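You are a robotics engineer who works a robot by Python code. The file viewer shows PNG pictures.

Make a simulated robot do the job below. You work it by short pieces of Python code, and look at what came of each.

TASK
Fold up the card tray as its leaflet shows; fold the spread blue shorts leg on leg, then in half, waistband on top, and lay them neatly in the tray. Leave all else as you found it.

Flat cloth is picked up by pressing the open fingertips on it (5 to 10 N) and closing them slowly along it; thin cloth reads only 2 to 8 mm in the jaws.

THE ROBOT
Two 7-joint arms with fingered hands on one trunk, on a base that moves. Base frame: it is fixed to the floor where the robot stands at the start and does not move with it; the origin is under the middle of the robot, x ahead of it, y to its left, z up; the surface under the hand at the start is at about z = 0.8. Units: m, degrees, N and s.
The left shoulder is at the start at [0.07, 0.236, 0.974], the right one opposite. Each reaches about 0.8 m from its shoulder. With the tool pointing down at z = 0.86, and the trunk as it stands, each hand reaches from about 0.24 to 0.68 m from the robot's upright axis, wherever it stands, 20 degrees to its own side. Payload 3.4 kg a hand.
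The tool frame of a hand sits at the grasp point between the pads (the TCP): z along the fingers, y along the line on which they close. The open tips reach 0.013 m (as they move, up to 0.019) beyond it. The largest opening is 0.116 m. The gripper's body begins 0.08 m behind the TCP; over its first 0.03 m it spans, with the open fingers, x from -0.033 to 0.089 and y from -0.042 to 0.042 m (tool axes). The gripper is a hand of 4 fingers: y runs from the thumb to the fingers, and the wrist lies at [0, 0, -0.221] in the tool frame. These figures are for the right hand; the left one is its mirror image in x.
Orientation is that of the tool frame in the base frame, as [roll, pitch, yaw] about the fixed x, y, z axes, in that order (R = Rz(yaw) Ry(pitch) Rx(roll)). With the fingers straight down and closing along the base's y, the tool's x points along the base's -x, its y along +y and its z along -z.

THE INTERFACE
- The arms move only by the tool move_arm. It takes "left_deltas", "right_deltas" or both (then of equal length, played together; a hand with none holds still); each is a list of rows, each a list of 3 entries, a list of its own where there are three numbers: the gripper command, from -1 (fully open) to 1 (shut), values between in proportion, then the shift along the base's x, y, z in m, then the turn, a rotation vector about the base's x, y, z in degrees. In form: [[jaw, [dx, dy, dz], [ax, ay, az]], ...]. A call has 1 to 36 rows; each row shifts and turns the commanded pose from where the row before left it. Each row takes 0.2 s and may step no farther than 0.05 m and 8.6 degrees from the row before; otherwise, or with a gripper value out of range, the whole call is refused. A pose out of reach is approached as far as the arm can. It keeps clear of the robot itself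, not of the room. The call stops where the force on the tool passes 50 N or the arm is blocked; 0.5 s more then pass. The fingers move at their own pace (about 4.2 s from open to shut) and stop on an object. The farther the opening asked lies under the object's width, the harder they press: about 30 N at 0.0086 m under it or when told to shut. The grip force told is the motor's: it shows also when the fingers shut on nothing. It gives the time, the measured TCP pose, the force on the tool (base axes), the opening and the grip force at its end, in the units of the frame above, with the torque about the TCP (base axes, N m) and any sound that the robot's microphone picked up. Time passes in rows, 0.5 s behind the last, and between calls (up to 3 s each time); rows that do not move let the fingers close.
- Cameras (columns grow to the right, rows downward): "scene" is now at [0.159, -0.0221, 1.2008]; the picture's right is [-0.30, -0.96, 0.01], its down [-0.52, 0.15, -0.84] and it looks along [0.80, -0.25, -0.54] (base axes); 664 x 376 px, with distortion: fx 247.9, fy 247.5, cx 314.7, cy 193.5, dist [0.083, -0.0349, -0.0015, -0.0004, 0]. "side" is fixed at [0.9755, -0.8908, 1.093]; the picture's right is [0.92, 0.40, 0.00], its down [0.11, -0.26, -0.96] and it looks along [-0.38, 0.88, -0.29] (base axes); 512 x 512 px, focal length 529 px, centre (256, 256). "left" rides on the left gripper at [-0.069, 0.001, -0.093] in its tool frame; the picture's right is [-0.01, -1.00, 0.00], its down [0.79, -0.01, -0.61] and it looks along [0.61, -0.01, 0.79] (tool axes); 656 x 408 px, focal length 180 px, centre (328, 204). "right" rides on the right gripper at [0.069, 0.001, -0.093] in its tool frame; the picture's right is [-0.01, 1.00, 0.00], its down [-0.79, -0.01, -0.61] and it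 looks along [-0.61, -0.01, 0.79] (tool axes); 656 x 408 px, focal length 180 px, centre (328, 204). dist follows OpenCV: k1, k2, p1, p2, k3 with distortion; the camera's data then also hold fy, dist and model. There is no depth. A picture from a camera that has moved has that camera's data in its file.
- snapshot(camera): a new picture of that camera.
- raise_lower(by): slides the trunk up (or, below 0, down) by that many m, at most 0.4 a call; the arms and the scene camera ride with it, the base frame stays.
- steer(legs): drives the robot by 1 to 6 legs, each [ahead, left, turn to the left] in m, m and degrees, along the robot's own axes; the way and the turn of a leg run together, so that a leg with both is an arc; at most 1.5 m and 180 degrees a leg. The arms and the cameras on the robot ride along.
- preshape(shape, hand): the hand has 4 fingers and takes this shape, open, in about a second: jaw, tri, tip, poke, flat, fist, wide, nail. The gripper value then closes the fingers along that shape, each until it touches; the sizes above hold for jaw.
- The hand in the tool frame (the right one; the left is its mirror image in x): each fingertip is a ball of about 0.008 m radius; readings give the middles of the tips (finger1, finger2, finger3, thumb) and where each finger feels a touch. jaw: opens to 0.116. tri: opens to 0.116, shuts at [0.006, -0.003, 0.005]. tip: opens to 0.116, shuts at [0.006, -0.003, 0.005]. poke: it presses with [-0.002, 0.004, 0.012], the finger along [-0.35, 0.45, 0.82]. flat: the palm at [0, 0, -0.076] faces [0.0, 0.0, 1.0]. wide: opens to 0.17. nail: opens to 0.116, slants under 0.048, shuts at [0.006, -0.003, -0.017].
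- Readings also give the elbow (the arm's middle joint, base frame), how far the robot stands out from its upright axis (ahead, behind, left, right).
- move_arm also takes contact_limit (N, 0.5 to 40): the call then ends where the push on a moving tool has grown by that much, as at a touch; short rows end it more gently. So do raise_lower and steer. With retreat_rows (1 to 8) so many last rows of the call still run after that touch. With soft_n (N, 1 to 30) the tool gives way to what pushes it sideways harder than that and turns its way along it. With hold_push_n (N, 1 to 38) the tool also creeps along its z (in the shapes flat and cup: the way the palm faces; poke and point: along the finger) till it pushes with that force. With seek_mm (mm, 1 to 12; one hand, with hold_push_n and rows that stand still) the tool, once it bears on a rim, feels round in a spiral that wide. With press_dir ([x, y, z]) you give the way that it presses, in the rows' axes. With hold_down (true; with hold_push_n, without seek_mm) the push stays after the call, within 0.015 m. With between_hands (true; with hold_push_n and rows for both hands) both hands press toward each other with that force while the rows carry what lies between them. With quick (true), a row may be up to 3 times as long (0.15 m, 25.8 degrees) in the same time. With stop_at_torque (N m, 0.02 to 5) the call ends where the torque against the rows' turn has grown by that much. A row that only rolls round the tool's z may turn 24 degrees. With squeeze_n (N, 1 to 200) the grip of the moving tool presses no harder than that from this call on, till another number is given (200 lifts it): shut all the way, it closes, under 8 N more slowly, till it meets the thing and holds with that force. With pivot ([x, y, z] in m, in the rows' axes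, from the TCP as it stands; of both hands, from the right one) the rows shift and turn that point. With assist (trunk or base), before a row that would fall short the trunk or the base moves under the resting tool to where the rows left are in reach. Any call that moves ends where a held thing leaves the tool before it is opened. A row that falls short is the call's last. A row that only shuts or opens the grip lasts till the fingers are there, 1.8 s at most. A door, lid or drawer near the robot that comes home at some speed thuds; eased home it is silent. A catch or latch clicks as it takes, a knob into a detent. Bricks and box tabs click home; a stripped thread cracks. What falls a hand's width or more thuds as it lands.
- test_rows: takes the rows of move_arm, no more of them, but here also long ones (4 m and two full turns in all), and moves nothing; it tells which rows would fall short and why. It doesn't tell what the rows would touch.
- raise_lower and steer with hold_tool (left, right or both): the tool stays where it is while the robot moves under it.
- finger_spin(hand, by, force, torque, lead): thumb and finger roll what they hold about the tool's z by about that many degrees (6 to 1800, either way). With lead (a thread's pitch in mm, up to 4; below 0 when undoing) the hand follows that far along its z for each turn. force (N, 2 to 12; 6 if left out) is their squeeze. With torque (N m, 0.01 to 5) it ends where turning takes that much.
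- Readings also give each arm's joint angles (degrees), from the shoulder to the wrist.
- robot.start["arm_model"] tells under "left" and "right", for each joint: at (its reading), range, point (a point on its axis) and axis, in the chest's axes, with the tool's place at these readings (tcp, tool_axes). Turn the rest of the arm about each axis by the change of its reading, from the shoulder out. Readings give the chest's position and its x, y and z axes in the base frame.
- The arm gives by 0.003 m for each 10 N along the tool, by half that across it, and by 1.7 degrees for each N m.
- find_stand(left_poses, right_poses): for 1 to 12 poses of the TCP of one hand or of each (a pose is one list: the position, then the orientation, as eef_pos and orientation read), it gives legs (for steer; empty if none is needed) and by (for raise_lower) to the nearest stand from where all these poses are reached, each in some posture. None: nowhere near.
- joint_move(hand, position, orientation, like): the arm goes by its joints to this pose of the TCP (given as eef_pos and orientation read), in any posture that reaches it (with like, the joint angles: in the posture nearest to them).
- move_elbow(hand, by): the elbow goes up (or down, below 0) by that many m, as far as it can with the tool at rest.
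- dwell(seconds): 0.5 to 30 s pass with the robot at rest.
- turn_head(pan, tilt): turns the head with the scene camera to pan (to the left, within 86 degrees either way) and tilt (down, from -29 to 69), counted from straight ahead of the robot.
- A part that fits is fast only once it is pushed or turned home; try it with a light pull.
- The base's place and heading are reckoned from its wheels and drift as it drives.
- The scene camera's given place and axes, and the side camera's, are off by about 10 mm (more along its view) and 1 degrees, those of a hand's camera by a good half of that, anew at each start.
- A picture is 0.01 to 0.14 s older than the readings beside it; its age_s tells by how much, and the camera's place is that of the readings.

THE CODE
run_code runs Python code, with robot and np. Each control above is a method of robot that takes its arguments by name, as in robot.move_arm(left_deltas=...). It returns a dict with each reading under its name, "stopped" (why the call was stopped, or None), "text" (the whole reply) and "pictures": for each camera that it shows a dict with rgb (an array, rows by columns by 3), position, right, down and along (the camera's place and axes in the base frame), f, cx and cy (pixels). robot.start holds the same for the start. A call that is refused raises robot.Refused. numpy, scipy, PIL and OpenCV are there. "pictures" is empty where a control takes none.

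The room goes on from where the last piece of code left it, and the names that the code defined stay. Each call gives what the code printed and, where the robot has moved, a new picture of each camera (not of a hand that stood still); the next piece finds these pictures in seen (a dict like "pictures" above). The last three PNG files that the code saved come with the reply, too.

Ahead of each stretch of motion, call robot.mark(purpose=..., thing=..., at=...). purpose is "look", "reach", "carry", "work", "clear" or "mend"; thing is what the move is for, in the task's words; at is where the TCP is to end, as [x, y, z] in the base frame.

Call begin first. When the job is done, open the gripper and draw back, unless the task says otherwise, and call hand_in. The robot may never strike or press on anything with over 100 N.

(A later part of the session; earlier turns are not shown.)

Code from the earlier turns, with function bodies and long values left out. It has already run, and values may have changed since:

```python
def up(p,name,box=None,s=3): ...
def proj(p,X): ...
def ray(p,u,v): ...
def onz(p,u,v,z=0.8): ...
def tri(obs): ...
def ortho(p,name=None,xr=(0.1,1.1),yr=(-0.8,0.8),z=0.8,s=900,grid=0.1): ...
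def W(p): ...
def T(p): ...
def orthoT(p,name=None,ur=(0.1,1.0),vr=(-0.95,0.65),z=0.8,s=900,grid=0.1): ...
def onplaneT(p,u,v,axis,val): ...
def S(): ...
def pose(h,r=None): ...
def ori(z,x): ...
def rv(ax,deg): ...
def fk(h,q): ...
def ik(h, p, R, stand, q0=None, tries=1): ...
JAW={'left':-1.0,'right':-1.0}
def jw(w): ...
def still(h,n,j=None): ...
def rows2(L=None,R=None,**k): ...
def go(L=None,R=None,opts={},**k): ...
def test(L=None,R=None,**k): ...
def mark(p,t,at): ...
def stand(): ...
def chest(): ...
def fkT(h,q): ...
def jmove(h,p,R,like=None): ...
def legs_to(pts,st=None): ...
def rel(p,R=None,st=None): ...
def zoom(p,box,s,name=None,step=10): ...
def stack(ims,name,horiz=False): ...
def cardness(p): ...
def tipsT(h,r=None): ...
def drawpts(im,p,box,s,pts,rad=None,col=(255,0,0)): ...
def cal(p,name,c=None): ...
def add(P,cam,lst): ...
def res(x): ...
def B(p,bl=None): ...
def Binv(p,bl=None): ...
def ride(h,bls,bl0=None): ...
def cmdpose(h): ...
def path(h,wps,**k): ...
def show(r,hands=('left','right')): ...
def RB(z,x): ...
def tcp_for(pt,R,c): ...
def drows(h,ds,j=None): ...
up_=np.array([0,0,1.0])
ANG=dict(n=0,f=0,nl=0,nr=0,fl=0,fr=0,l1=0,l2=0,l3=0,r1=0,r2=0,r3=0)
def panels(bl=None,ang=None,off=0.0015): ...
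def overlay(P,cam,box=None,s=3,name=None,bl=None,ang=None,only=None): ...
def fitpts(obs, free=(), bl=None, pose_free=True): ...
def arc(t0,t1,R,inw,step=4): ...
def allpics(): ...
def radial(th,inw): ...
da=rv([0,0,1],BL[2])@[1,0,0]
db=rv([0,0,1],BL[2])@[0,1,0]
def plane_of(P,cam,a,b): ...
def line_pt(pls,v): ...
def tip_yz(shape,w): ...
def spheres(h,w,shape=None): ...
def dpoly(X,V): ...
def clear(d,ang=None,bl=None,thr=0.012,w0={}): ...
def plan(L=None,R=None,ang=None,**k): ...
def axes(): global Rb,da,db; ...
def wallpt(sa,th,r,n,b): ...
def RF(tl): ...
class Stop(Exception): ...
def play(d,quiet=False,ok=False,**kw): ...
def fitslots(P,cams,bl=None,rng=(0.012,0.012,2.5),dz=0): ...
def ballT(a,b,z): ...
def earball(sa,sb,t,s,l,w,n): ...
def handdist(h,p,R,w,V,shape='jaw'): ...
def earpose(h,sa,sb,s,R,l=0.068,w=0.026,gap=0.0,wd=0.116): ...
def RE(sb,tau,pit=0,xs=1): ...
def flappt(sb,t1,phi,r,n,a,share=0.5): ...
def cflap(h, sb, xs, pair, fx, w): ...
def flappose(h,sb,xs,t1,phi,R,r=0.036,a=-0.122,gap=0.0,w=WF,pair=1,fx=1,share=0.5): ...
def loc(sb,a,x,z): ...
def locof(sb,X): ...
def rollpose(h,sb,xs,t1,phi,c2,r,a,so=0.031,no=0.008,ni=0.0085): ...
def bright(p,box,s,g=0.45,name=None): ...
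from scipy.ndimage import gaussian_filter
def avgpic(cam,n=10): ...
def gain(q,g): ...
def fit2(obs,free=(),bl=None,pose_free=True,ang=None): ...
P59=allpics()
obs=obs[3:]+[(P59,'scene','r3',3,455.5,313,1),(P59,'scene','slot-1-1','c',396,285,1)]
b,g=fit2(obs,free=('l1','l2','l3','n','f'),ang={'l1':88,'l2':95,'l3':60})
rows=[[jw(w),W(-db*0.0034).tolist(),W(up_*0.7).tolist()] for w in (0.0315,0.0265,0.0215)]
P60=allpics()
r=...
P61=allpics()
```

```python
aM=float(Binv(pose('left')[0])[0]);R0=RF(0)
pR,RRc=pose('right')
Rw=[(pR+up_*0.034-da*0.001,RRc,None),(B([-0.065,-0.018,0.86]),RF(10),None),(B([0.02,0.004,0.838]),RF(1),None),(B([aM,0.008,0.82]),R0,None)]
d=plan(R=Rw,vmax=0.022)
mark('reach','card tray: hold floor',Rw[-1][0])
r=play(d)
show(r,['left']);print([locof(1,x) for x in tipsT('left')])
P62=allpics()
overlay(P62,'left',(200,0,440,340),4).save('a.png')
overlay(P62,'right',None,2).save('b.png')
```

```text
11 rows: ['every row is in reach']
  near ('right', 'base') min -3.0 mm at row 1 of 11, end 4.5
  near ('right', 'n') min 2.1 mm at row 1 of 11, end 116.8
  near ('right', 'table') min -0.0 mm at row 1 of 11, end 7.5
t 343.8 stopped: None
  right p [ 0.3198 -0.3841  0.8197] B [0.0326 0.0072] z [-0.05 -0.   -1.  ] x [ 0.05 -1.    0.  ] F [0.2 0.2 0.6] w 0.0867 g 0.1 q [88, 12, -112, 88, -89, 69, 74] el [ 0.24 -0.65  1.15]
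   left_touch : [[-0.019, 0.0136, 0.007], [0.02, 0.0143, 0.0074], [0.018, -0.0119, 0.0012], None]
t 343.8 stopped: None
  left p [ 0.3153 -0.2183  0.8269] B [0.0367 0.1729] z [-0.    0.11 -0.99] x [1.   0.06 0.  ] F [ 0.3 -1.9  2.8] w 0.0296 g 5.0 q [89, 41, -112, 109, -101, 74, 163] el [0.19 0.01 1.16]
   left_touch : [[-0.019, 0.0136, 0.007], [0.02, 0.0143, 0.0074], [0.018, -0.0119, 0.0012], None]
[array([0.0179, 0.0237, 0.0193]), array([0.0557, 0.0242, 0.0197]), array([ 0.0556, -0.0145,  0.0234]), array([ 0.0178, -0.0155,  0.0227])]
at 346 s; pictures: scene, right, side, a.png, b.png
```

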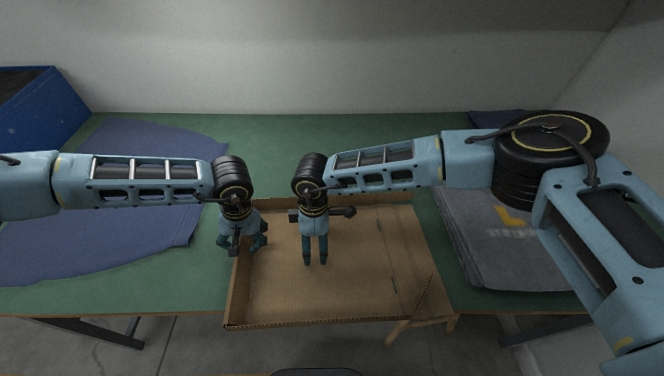

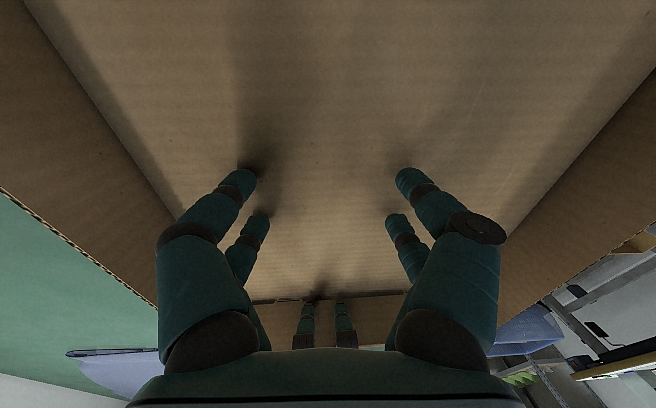

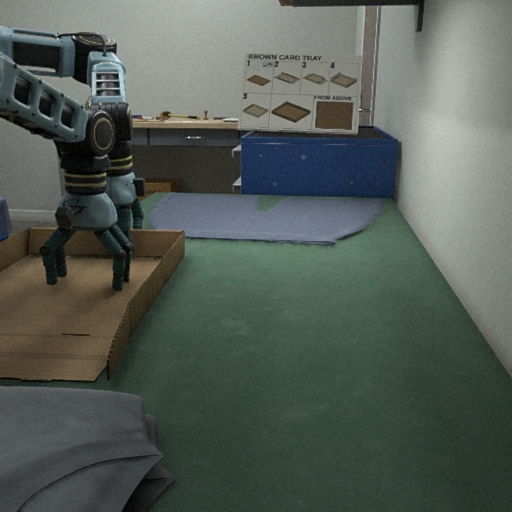

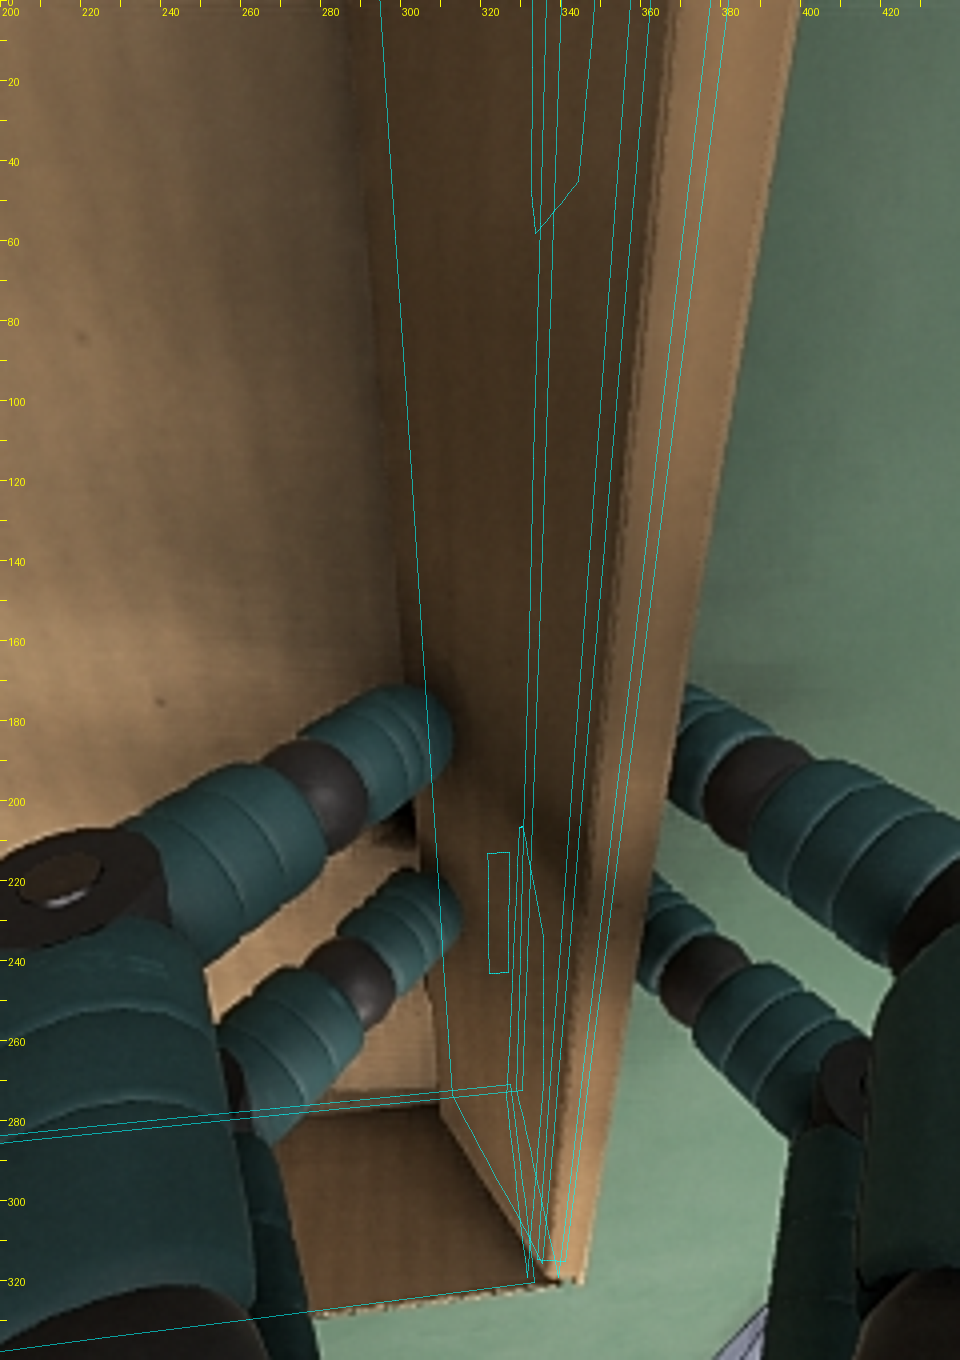

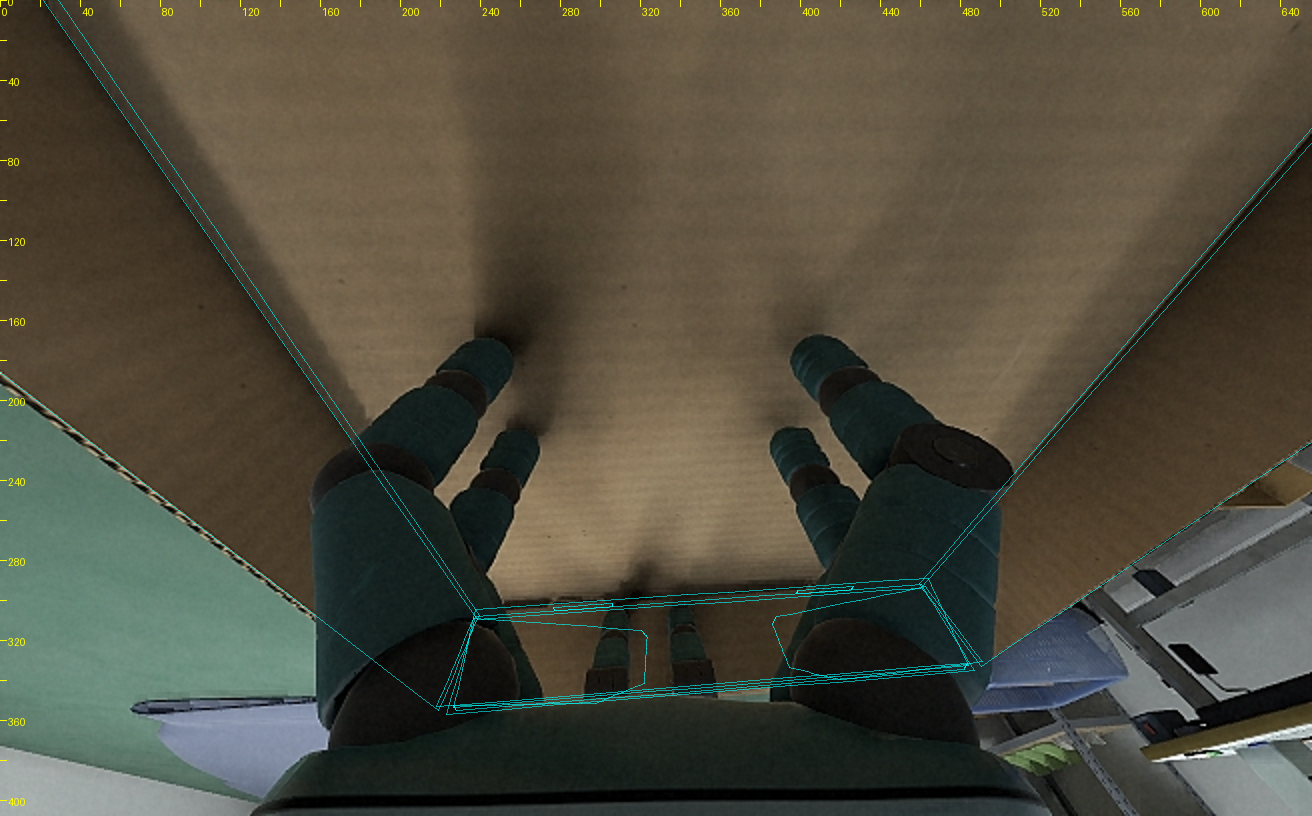

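```python
Rw=[(B([aM,0.008,0.8165]),R0,None),(B([aM,0.008,0.8025]),R0,None)]
d=rows2(R=Rw,vmax=0.004);n=len(d['right_deltas'])
WI=0.034
d['left_deltas']=drows('left',[(-up_*0.0055+db*0.001)/n]*n,jw(WI))
mark('work','card tray: hold floor',Rw[-1][0])
r=play(d)
print([locof(1,x) for x in tipsT('left')])
P63=allpics()
overlay(P63,'left',(200,0,440,340),4).save('a.png')
```

```text
t 348.6 stopped: None
  right p [ 0.322  -0.3836  0.8155] B [0.0349 0.0075] z [ 0.  0. -1.] x [ 0.05 -1.   -0.  ] F [ 1.4 -4.4 32.3] w 0.085 g 0.2 q [89, 11, -114, 89, -91, 66, 76] el [ 0.24 -0.65  1.16]
  left p [ 0.314  -0.2186  0.8219] B [0.0353 0.1727] z [-0.    0.11 -0.99] x [1.   0.06 0.  ] F [ 0.4 -2.1  3.4] w 0.034 g 0.0 q [88, 41, -112, 108, -101, 74, 163] el [0.19 0.01 1.16]
   left_touch : [[-0.0193, 0.02, 0.0093], [0.0183, 0.0203, 0.0094], None, None]
   right_touch : [[0.0185, 0.0557, 0.0121], [-0.0176, 0.0573, 0.012], [-0.0178, -0.0564, 0.0117], [0.018, -0.0557, 0.0125]]
[array([0.017 , 0.0311, 0.0129]), array([0.0547, 0.0307, 0.0125]), array([ 0.0542, -0.0208,  0.0184]), array([ 0.0162, -0.0195,  0.0177])]
at 349 s; pictures: scene, right, left, side, a.png
```

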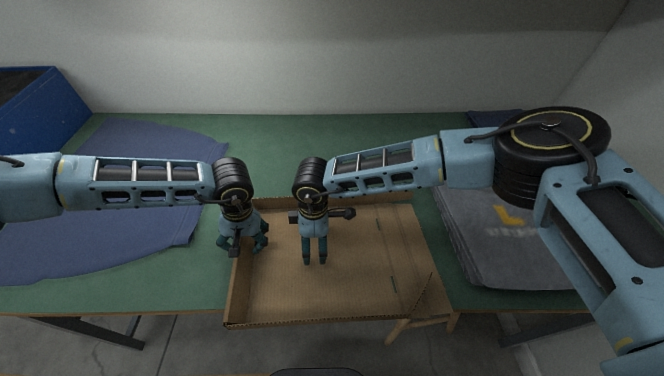

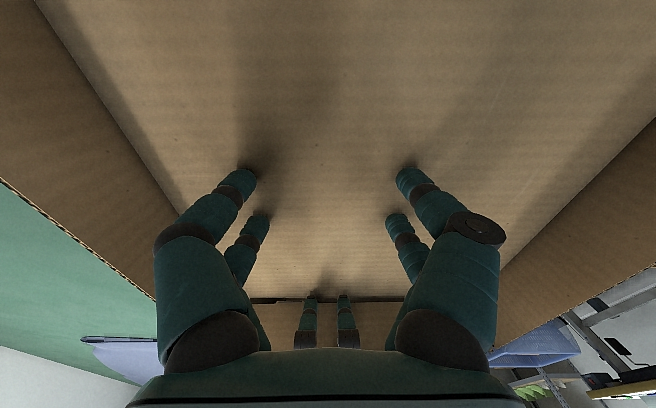

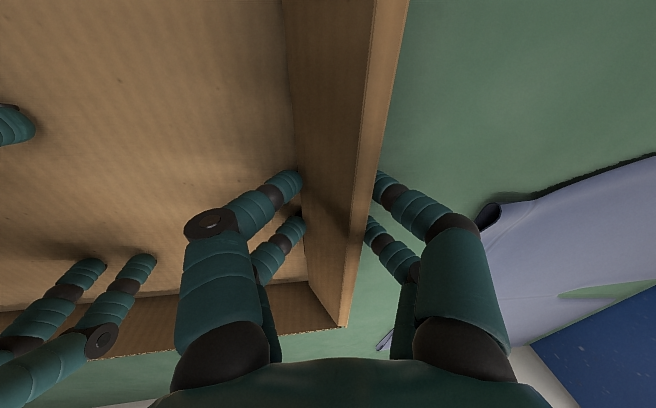

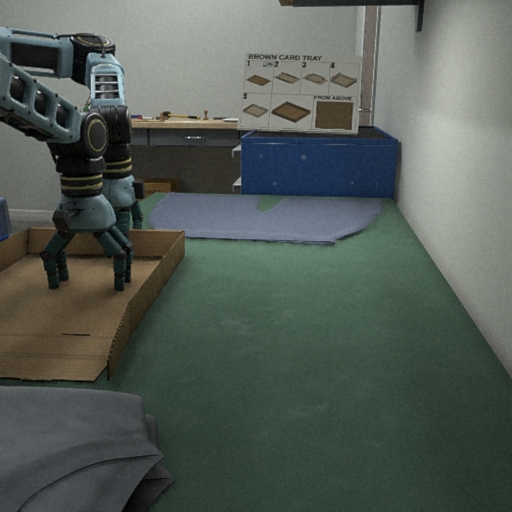

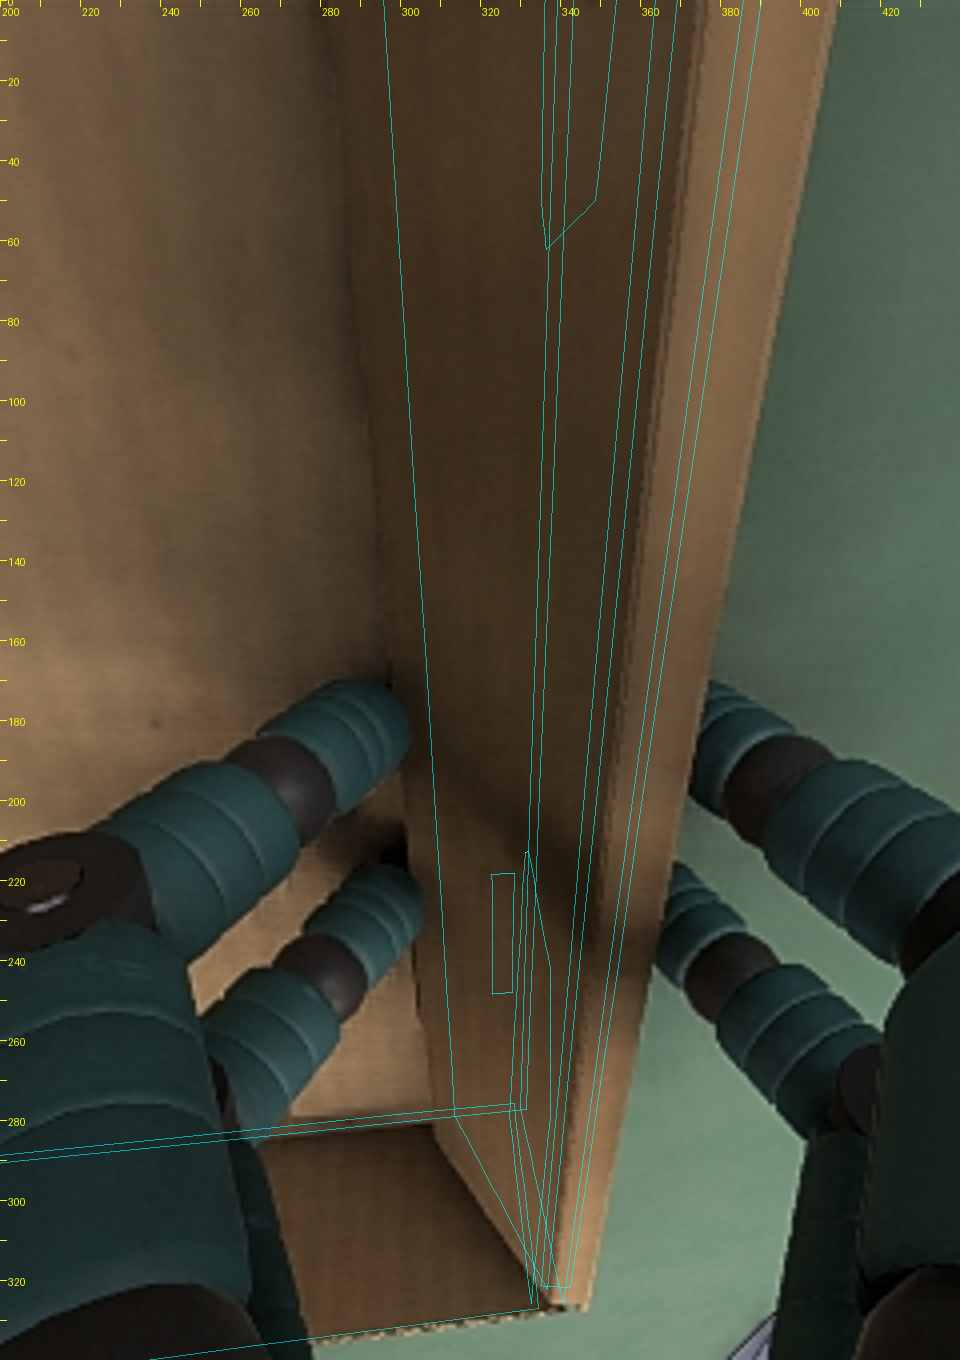

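```python
n=7
d={'left_deltas':drows('left',[db*0.0032+up_*0.0002]*n),'right_deltas':drows('right',[-up_*0.0008]*2+[np.zeros(3)]*(n-2))}
mark('work','card tray: left inner wall',pose('left')[0]+db*0.02)
r=play(d)
print([locof(1,x) for x in tipsT('left')])
P64=allpics()
overlay(P64,'left',(200,0,440,340),4).save('a.png')
bright(cal(P64['right'],'right'),(220,260,440,360),6,0.6,name='b.png')
```

```text
t 350.7 stopped: None
  left p [ 0.3131 -0.203   0.8233] B [0.0352 0.1883] z [-0.   0.1 -1. ] x [1.   0.06 0.  ] F [  1.5 -20.2  -1.8] w 0.0377 g 0.0 q [88, 44, -113, 109, -102, 73, 160] el [0.18 0.02 1.16]
  right p [ 0.3219 -0.3835  0.8157] B [0.0348 0.0076] z [ 0.  0. -1.] x [ 0.05 -1.   -0.  ] F [-0.7  2.3 36.3] w 0.087 g 0.0 q [89, 11, -114, 89, -91, 66, 76] el [ 0.24 -0.65  1.16]
   left_touch : [[-0.0184, 0.0282, 0.0072], [0.0191, 0.0275, 0.0081], None, None]
   right_touch : [[0.0189, 0.0568, 0.0127], [-0.0177, 0.0564, 0.012], [-0.0182, -0.0556, 0.0125], [0.0203, -0.0574, 0.0117]]
[array([0.0158, 0.0215, 0.0115]), array([0.0547, 0.0212, 0.012 ]), array([ 0.0542, -0.0362,  0.0196]), array([ 0.0162, -0.0352,  0.0189])]
at 351 s; pictures: scene, left, side, a.png, b.png
```

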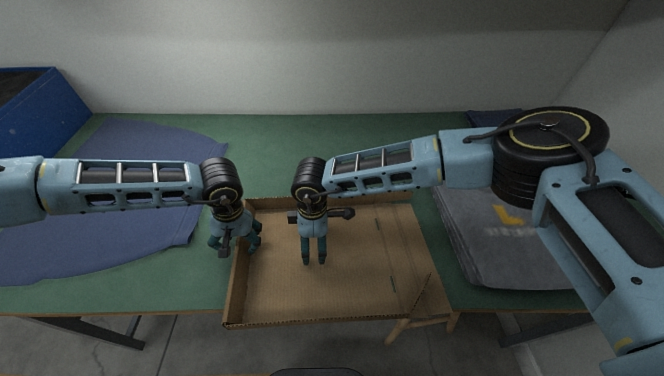

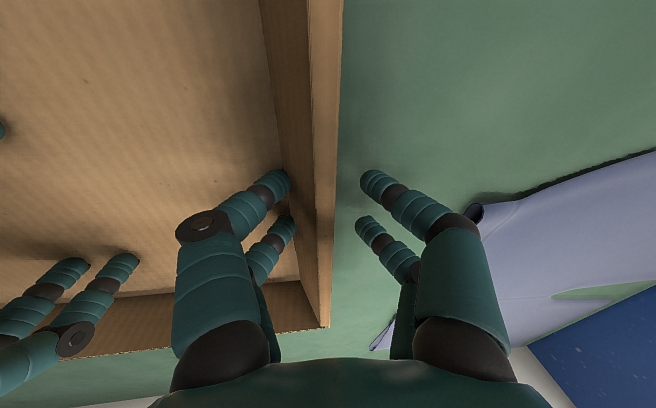

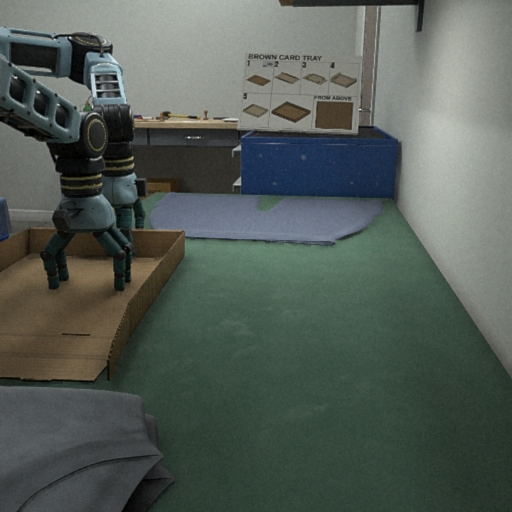

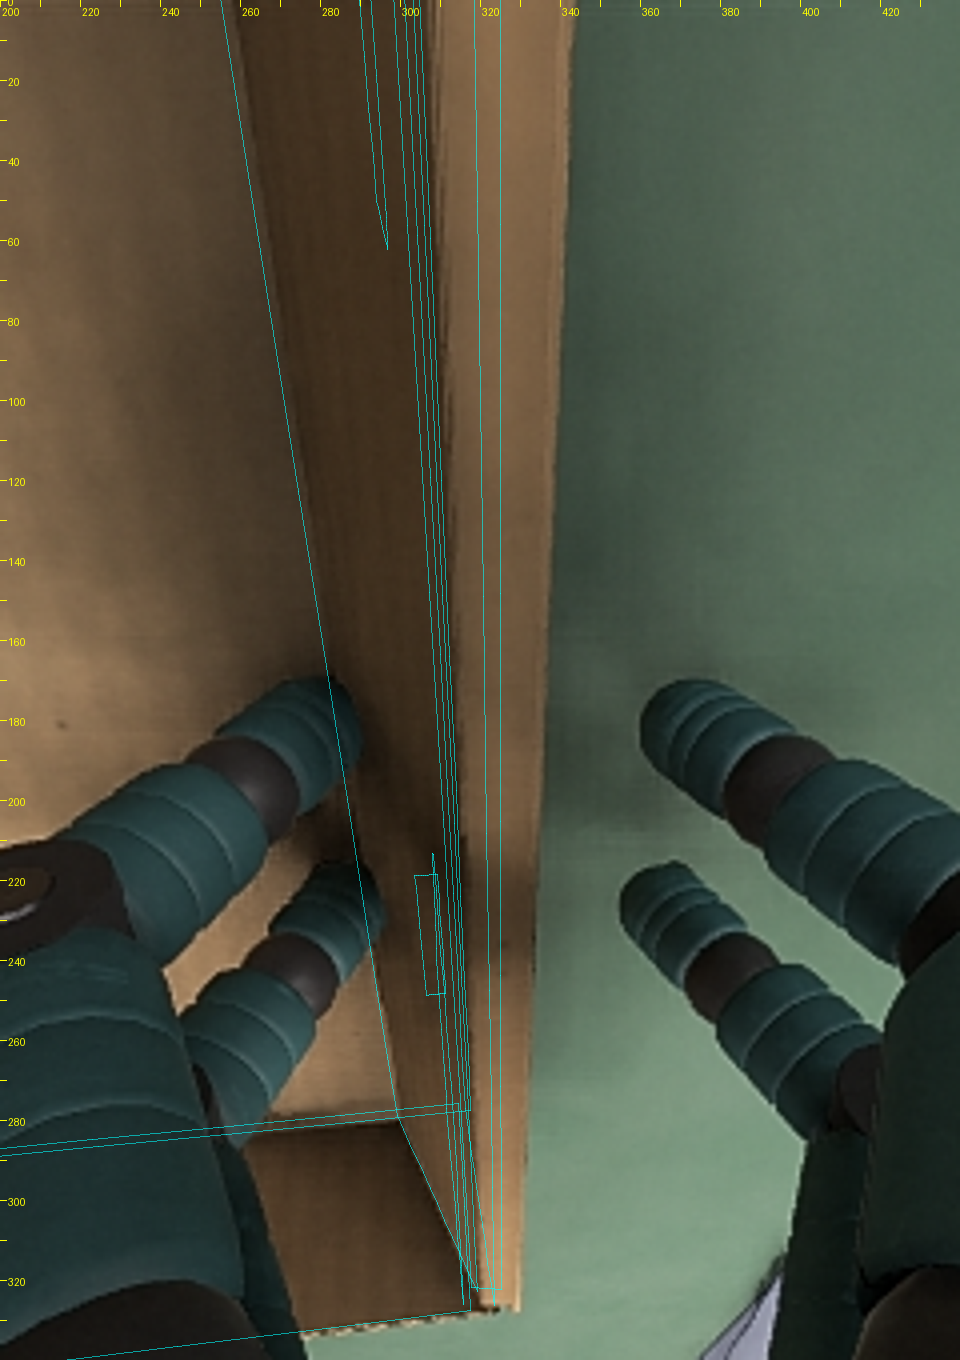

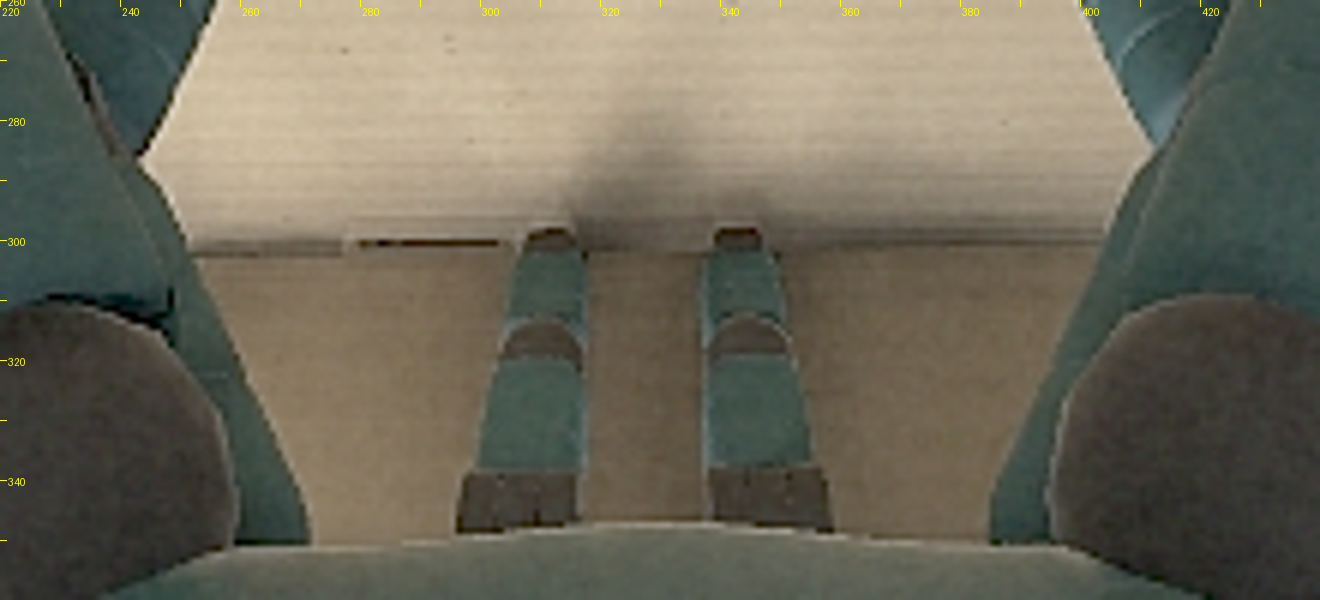

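```python
n=4
d={'left_deltas':drows('left',[db*0.0028+up_*0.0005]*n)}
mark('work','card tray: left inner wall',pose('left')[0]+db*0.01)
r=play(d)
print([locof(1,x) for x in tipsT('left')],np.round(T(r['right_wrist_force']),1),np.round(Binv(pose('right')[0]),4))
P65=allpics()
overlay(P65,'left',(200,0,440,340),4).save('a.png')
bright(cal(P65['right'],'right'),(220,260,440,360),6,0.6,name='b.png')
```

```text
t 352.1 stopped: None
  left p [ 0.3121 -0.1892  0.8239] B [0.0349 0.2021] z [-0.    0.1  -0.99] x [1.   0.06 0.  ] F [  0.4 -17.3  -4. ] w 0.0313 g 0.0 q [89, 47, -113, 110, -102, 73, 159] el [0.17 0.03 1.16]
   left_touch : [[-0.019, 0.0103, 0.0046], [0.0191, 0.0104, 0.0052], None, None]
   right_touch : [[0.0194, 0.0599, 0.01], [-0.0174, 0.0576, 0.0104], [-0.0175, -0.0588, 0.0102], [0.0209, -0.0598, 0.0111]]
[array([ 0.0164, -0.0078,  0.0166]), array([ 0.0536, -0.0082,  0.0189]), array([ 0.0539, -0.0501,  0.0202]), array([ 0.0159, -0.049 ,  0.0196])] [-0.4  6.7 32.6] [0.0352 0.011  0.8148]
at 352 s; pictures: scene, right, left, side, a.png, b.png
```

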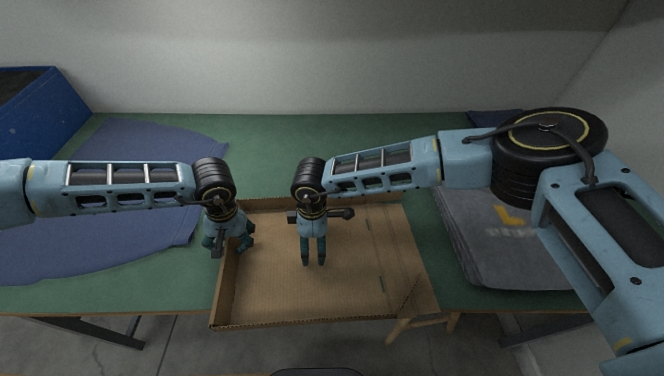

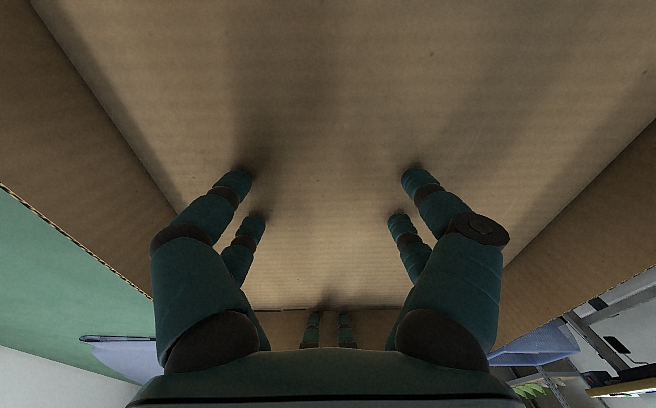

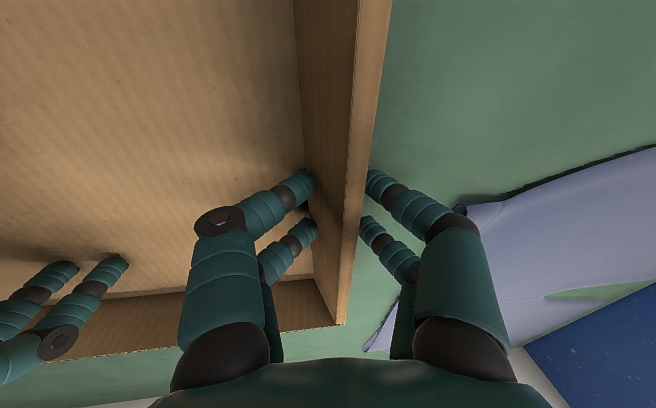

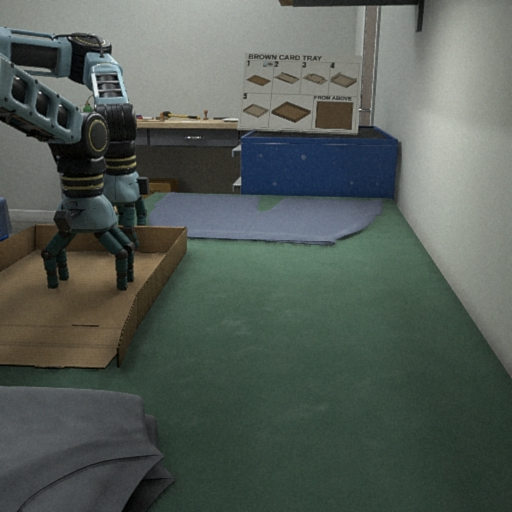

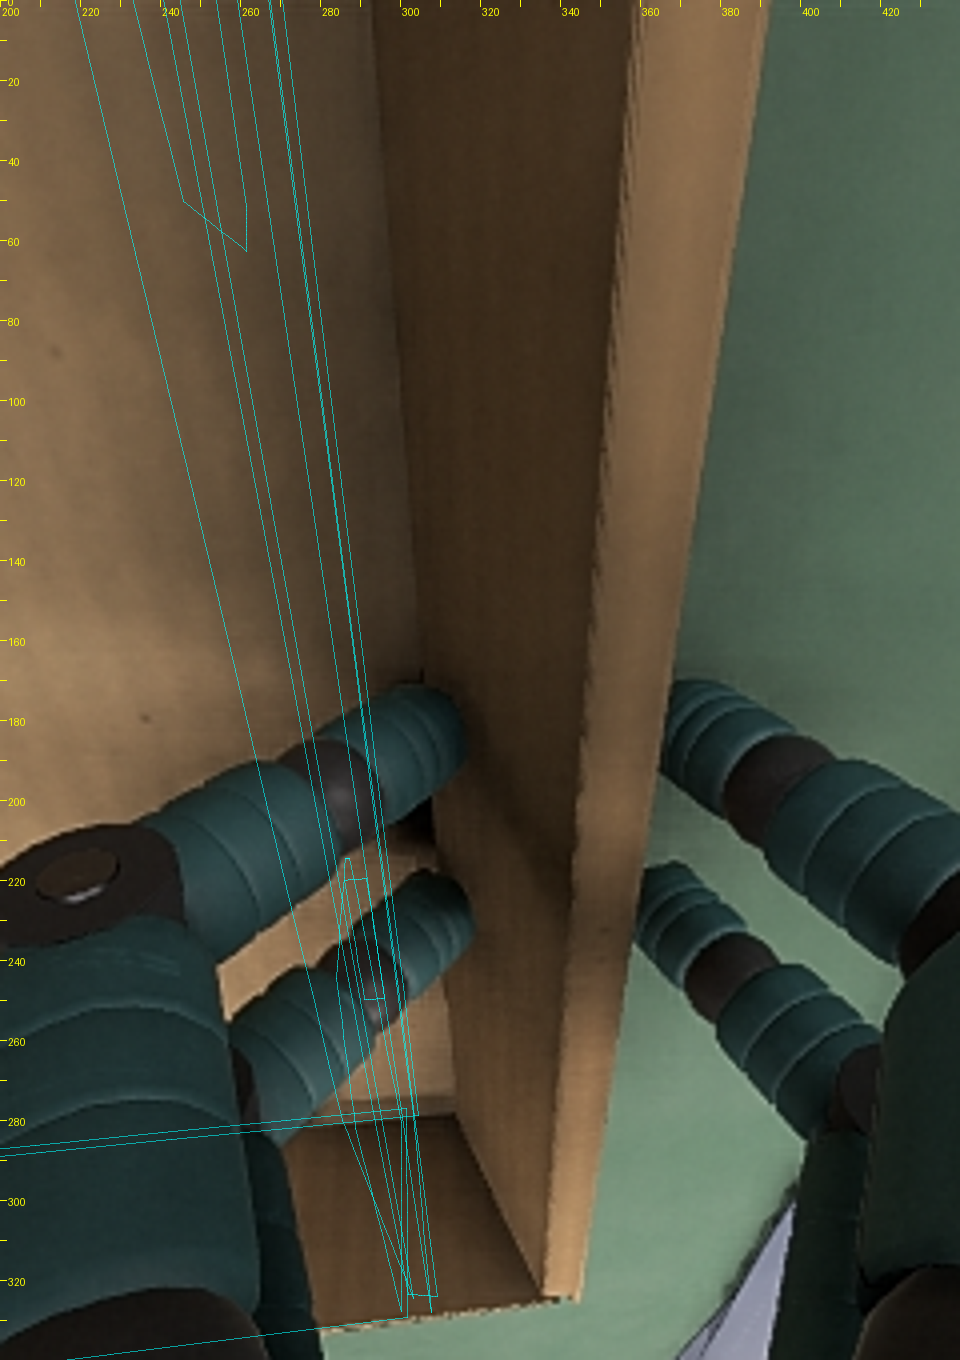

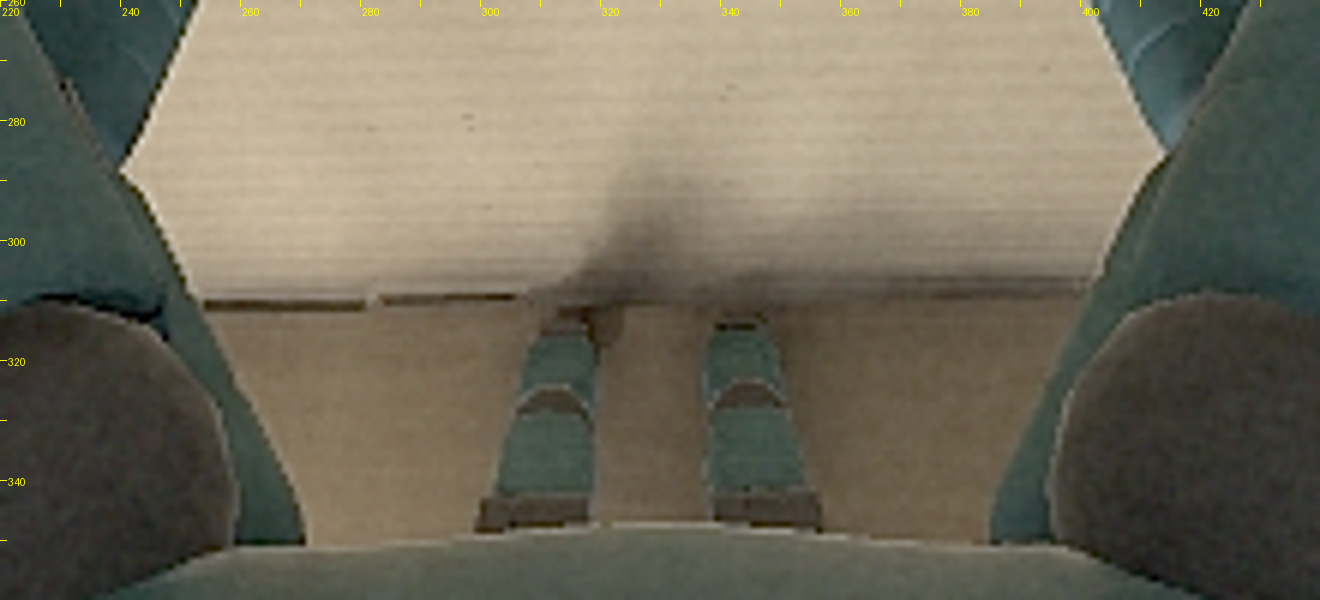

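```python
def prof(P,ys,x0=240,x1=420):
    im=P['left']['rgb'].astype(float)
    for y in ys:
        row=im[y-3:y+4,x0:x1].mean(0);g=gaussian_filter(row[:,0],0.8);dg=np.gradient(g)
        idx=[i for i in range(2,len(dg)-2) if abs(dg[i])>2.0 and abs(dg[i])>=abs(dg[i-1]) and abs(dg[i])>abs(dg[i+1])]
        print('  y',y,[(x0+i+0.5,round(dg[i],1)) for i in idx])
for nm in ('P58','P59','P64','P65'):
    print(nm);prof(globals()[nm],(20,120))
qr=avgpic('right',8);zoom(gain(qr,1.8),(240,290,420,330),8,'a.png')
ql=avgpic('left',8);zoom(gain(ql,2.0),(270,230,380,340),10,'b.png')
qs=avgpic('scene',8);zoom(gain(qs,1.6),(190,180,480,345),5,'c.png')
```

```text
P58
  y 20 [(266.5, np.float64(-5.4)), (315.5, np.float64(13.8)), (326.5, np.float64(2.0)), (344.5, np.float64(3.9)), (347.5, np.float64(-22.8))]
  y 120 [(281.5, np.float64(-4.2)), (319.5, np.float64(12.6)), (340.5, np.float64(2.5)), (343.5, np.float64(-18.4))]
P59
  y 20 [(266.5, np.float64(-5.3)), (316.5, np.float64(10.5)), (343.5, np.float64(2.1)), (347.5, np.float64(-20.4))]
  y 120 [(243.5, np.float64(-2.7)), (283.5, np.float64(-4.6)), (321.5, np.float64(10.5)), (342.5, np.float64(2.9)), (345.5, np.float64(-18.5))]
P64
  y 20 [(261.5, np.float64(-7.3)), (307.5, np.float64(14.0)), (310.5, np.float64(8.6)), (317.5, np.float64(2.1)), (338.5, np.float64(3.1)), (342.5, np.float64(-25.0))]
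  y 120 [(276.5, np.float64(-3.8)), (312.5, np.float64(12.4)), (317.5, np.float64(2.1)), (335.5, np.float64(2.7)), (338.5, np.float64(-21.5))]
P65
  y 20 [(293.5, np.float64(-4.6)), (356.5, np.float64(16.1)), (389.5, np.float64(-20.8))]
  y 120 [(257.5, np.float64(-2.7)), (301.5, np.float64(-3.2)), (350.5, np.float64(13.3)), (358.5, np.float64(2.2)), (375.5, np.float64(-16.1))]
at 352 s; pictures: a.png, b.png, c.png
```

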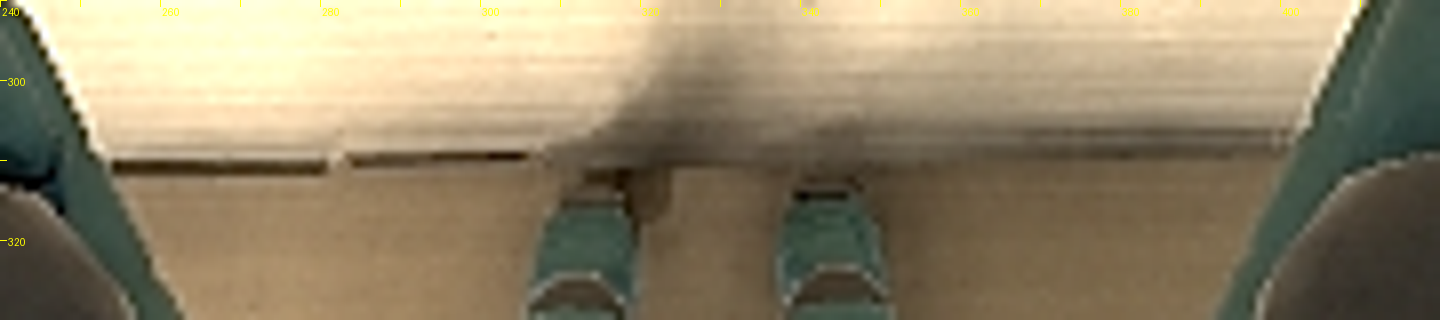

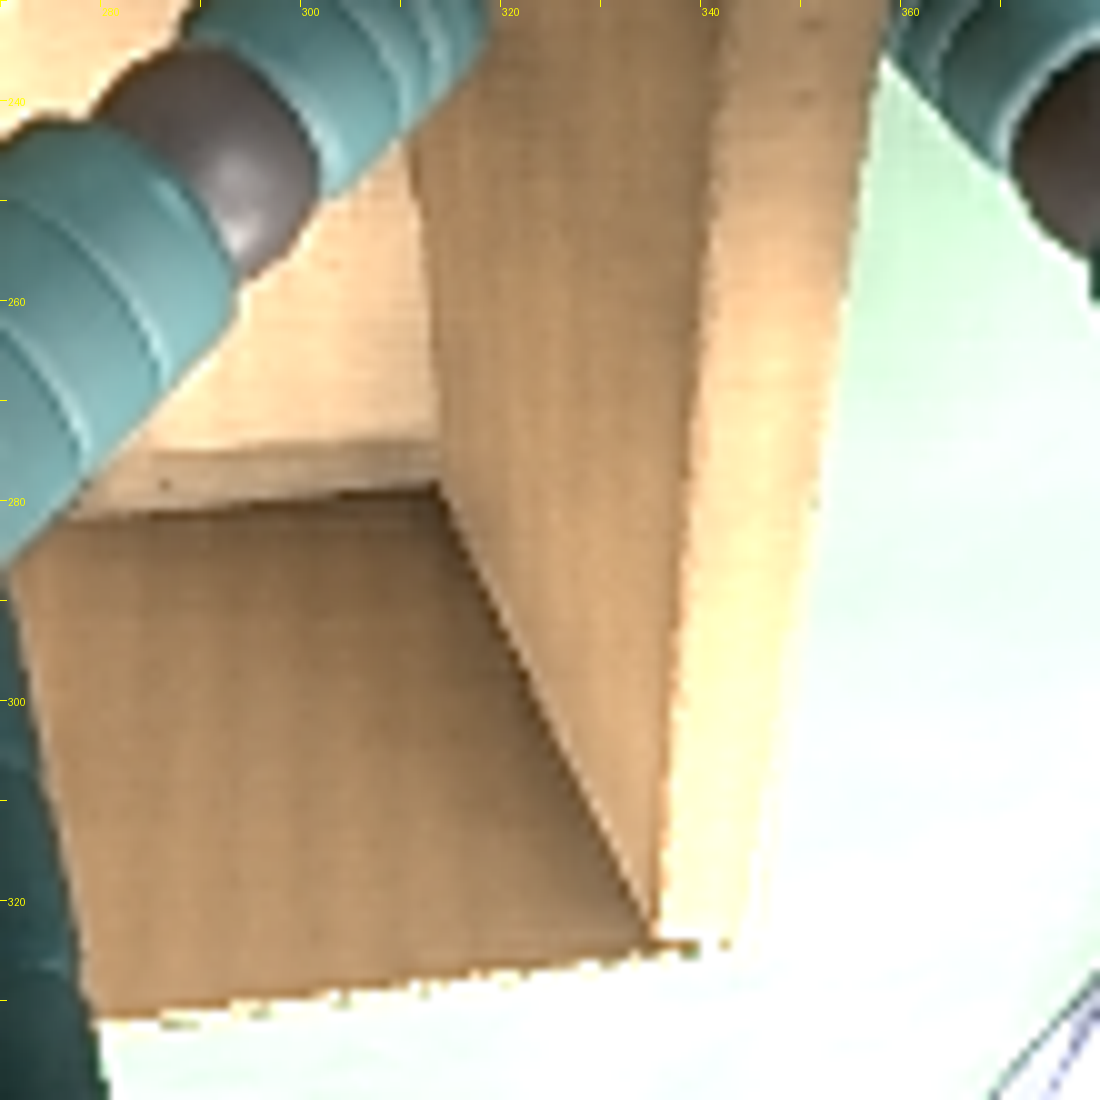

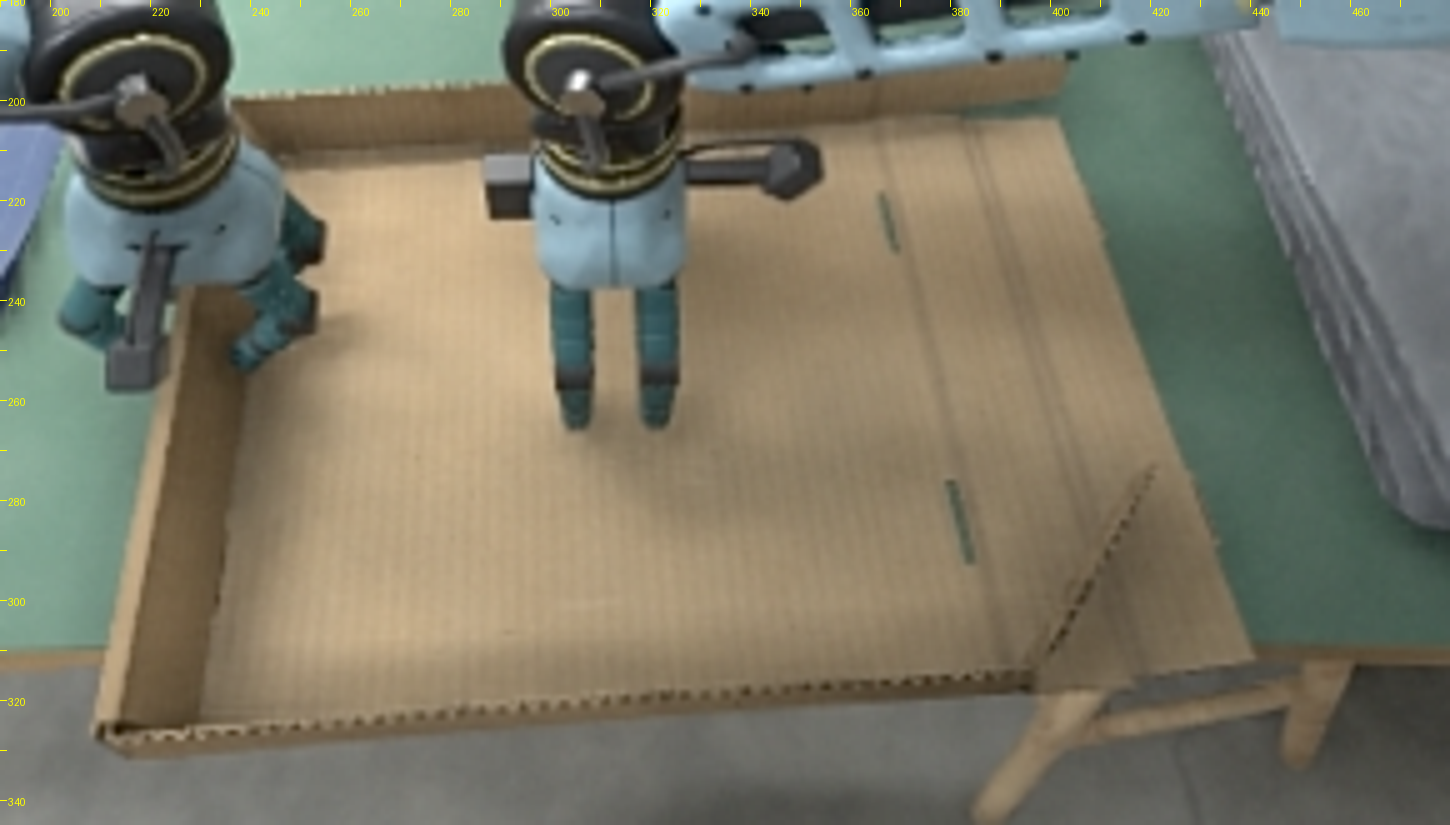

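```python
def endobs(P,e,bot,top_in,top_out):
    o=[]
    for (x,y) in bot: o.append((P,'left',e+'3',(2,3,None),x,y,-1))
    for (x,y) in top_in: o.append((P,'left',e+'3',(0,1,None),x,y,-1))
    for (x,y) in top_out: o.append((P,'left',e+'1',(2,3,None),x,y,-1))
    return o
obs=[(P65,'scene','r3',3,440.3,311.5,1),(P65,'scene','r3',2,401.5,203.7,1),(P65,'scene','slot-1-1','c',381.7,284,1),(P65,'scene','slot1-1','c',365.7,224.5,1),(P65,'scene','base',3,215,331.3,-1),(P65,'scene','l3',3,230,324,-1),
 (P65,'left','l3',2,313.8,278,-1),(P65,'left','f',(2,3,None),300,330,1),(P65,'left','f',(0,1,None),290,280.5,1),(P65,'right','l3',(2,3,None),265,311.7,-1),(P65,'right','l3',(2,3,None),385,309.8,-1)]+endobs(P65,'l',[(293.5,20),(301.5,120)],[(356.5,20),(350.5,120)],[(389.5,20),(375.5,120)])
b,g=fit2(obs,free=('l1','l2','l3','f'),bl=[0.29,-0.36,3],ang={'l1':86,'l2':95,'l3':65})
BL=np.array(b);axes();ANG.update(g);print('beta',270-g['l1']-g['l2']-g['l3'])
print([locof(1,x) for x in tipsT('left')]);print([locof(1,x) for x in panels(None,None,0)['l3'][[1,2]]])
overlay(P65,'left',(200,0,440,340),4).save('a.png')
overlay(P65,'scene',(190,180,480,345),5).save('c.png')
```

```text
fit [ 0.2887 -0.3588  3.1184] {'l1': 90.4, 'l2': 103.0, 'l3': 54.8, 'f': 84.8} res [-1.   0.4 -1.2 -0.3 -1.  -0.   1.  -0.3  2.  -0.7 -0.6  1.7 -0.3  0.9
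  0.1  0.8  0.1  0.3 -0.2  0.1 -0.4 -1.4 -1.4 -0.6]
beta 21.671945706189312
[array([0.0141, 0.0263, 0.0166]), array([0.0513, 0.026 , 0.0189]), array([ 0.0517, -0.0159,  0.0202]), array([ 0.0137, -0.015 ,  0.0196])]
[array([0.1435, 0.0067, 0.0465]), array([0.1404, 0.0236, 0.004 ])]
at 352 s; pictures: a.png, c.png
```

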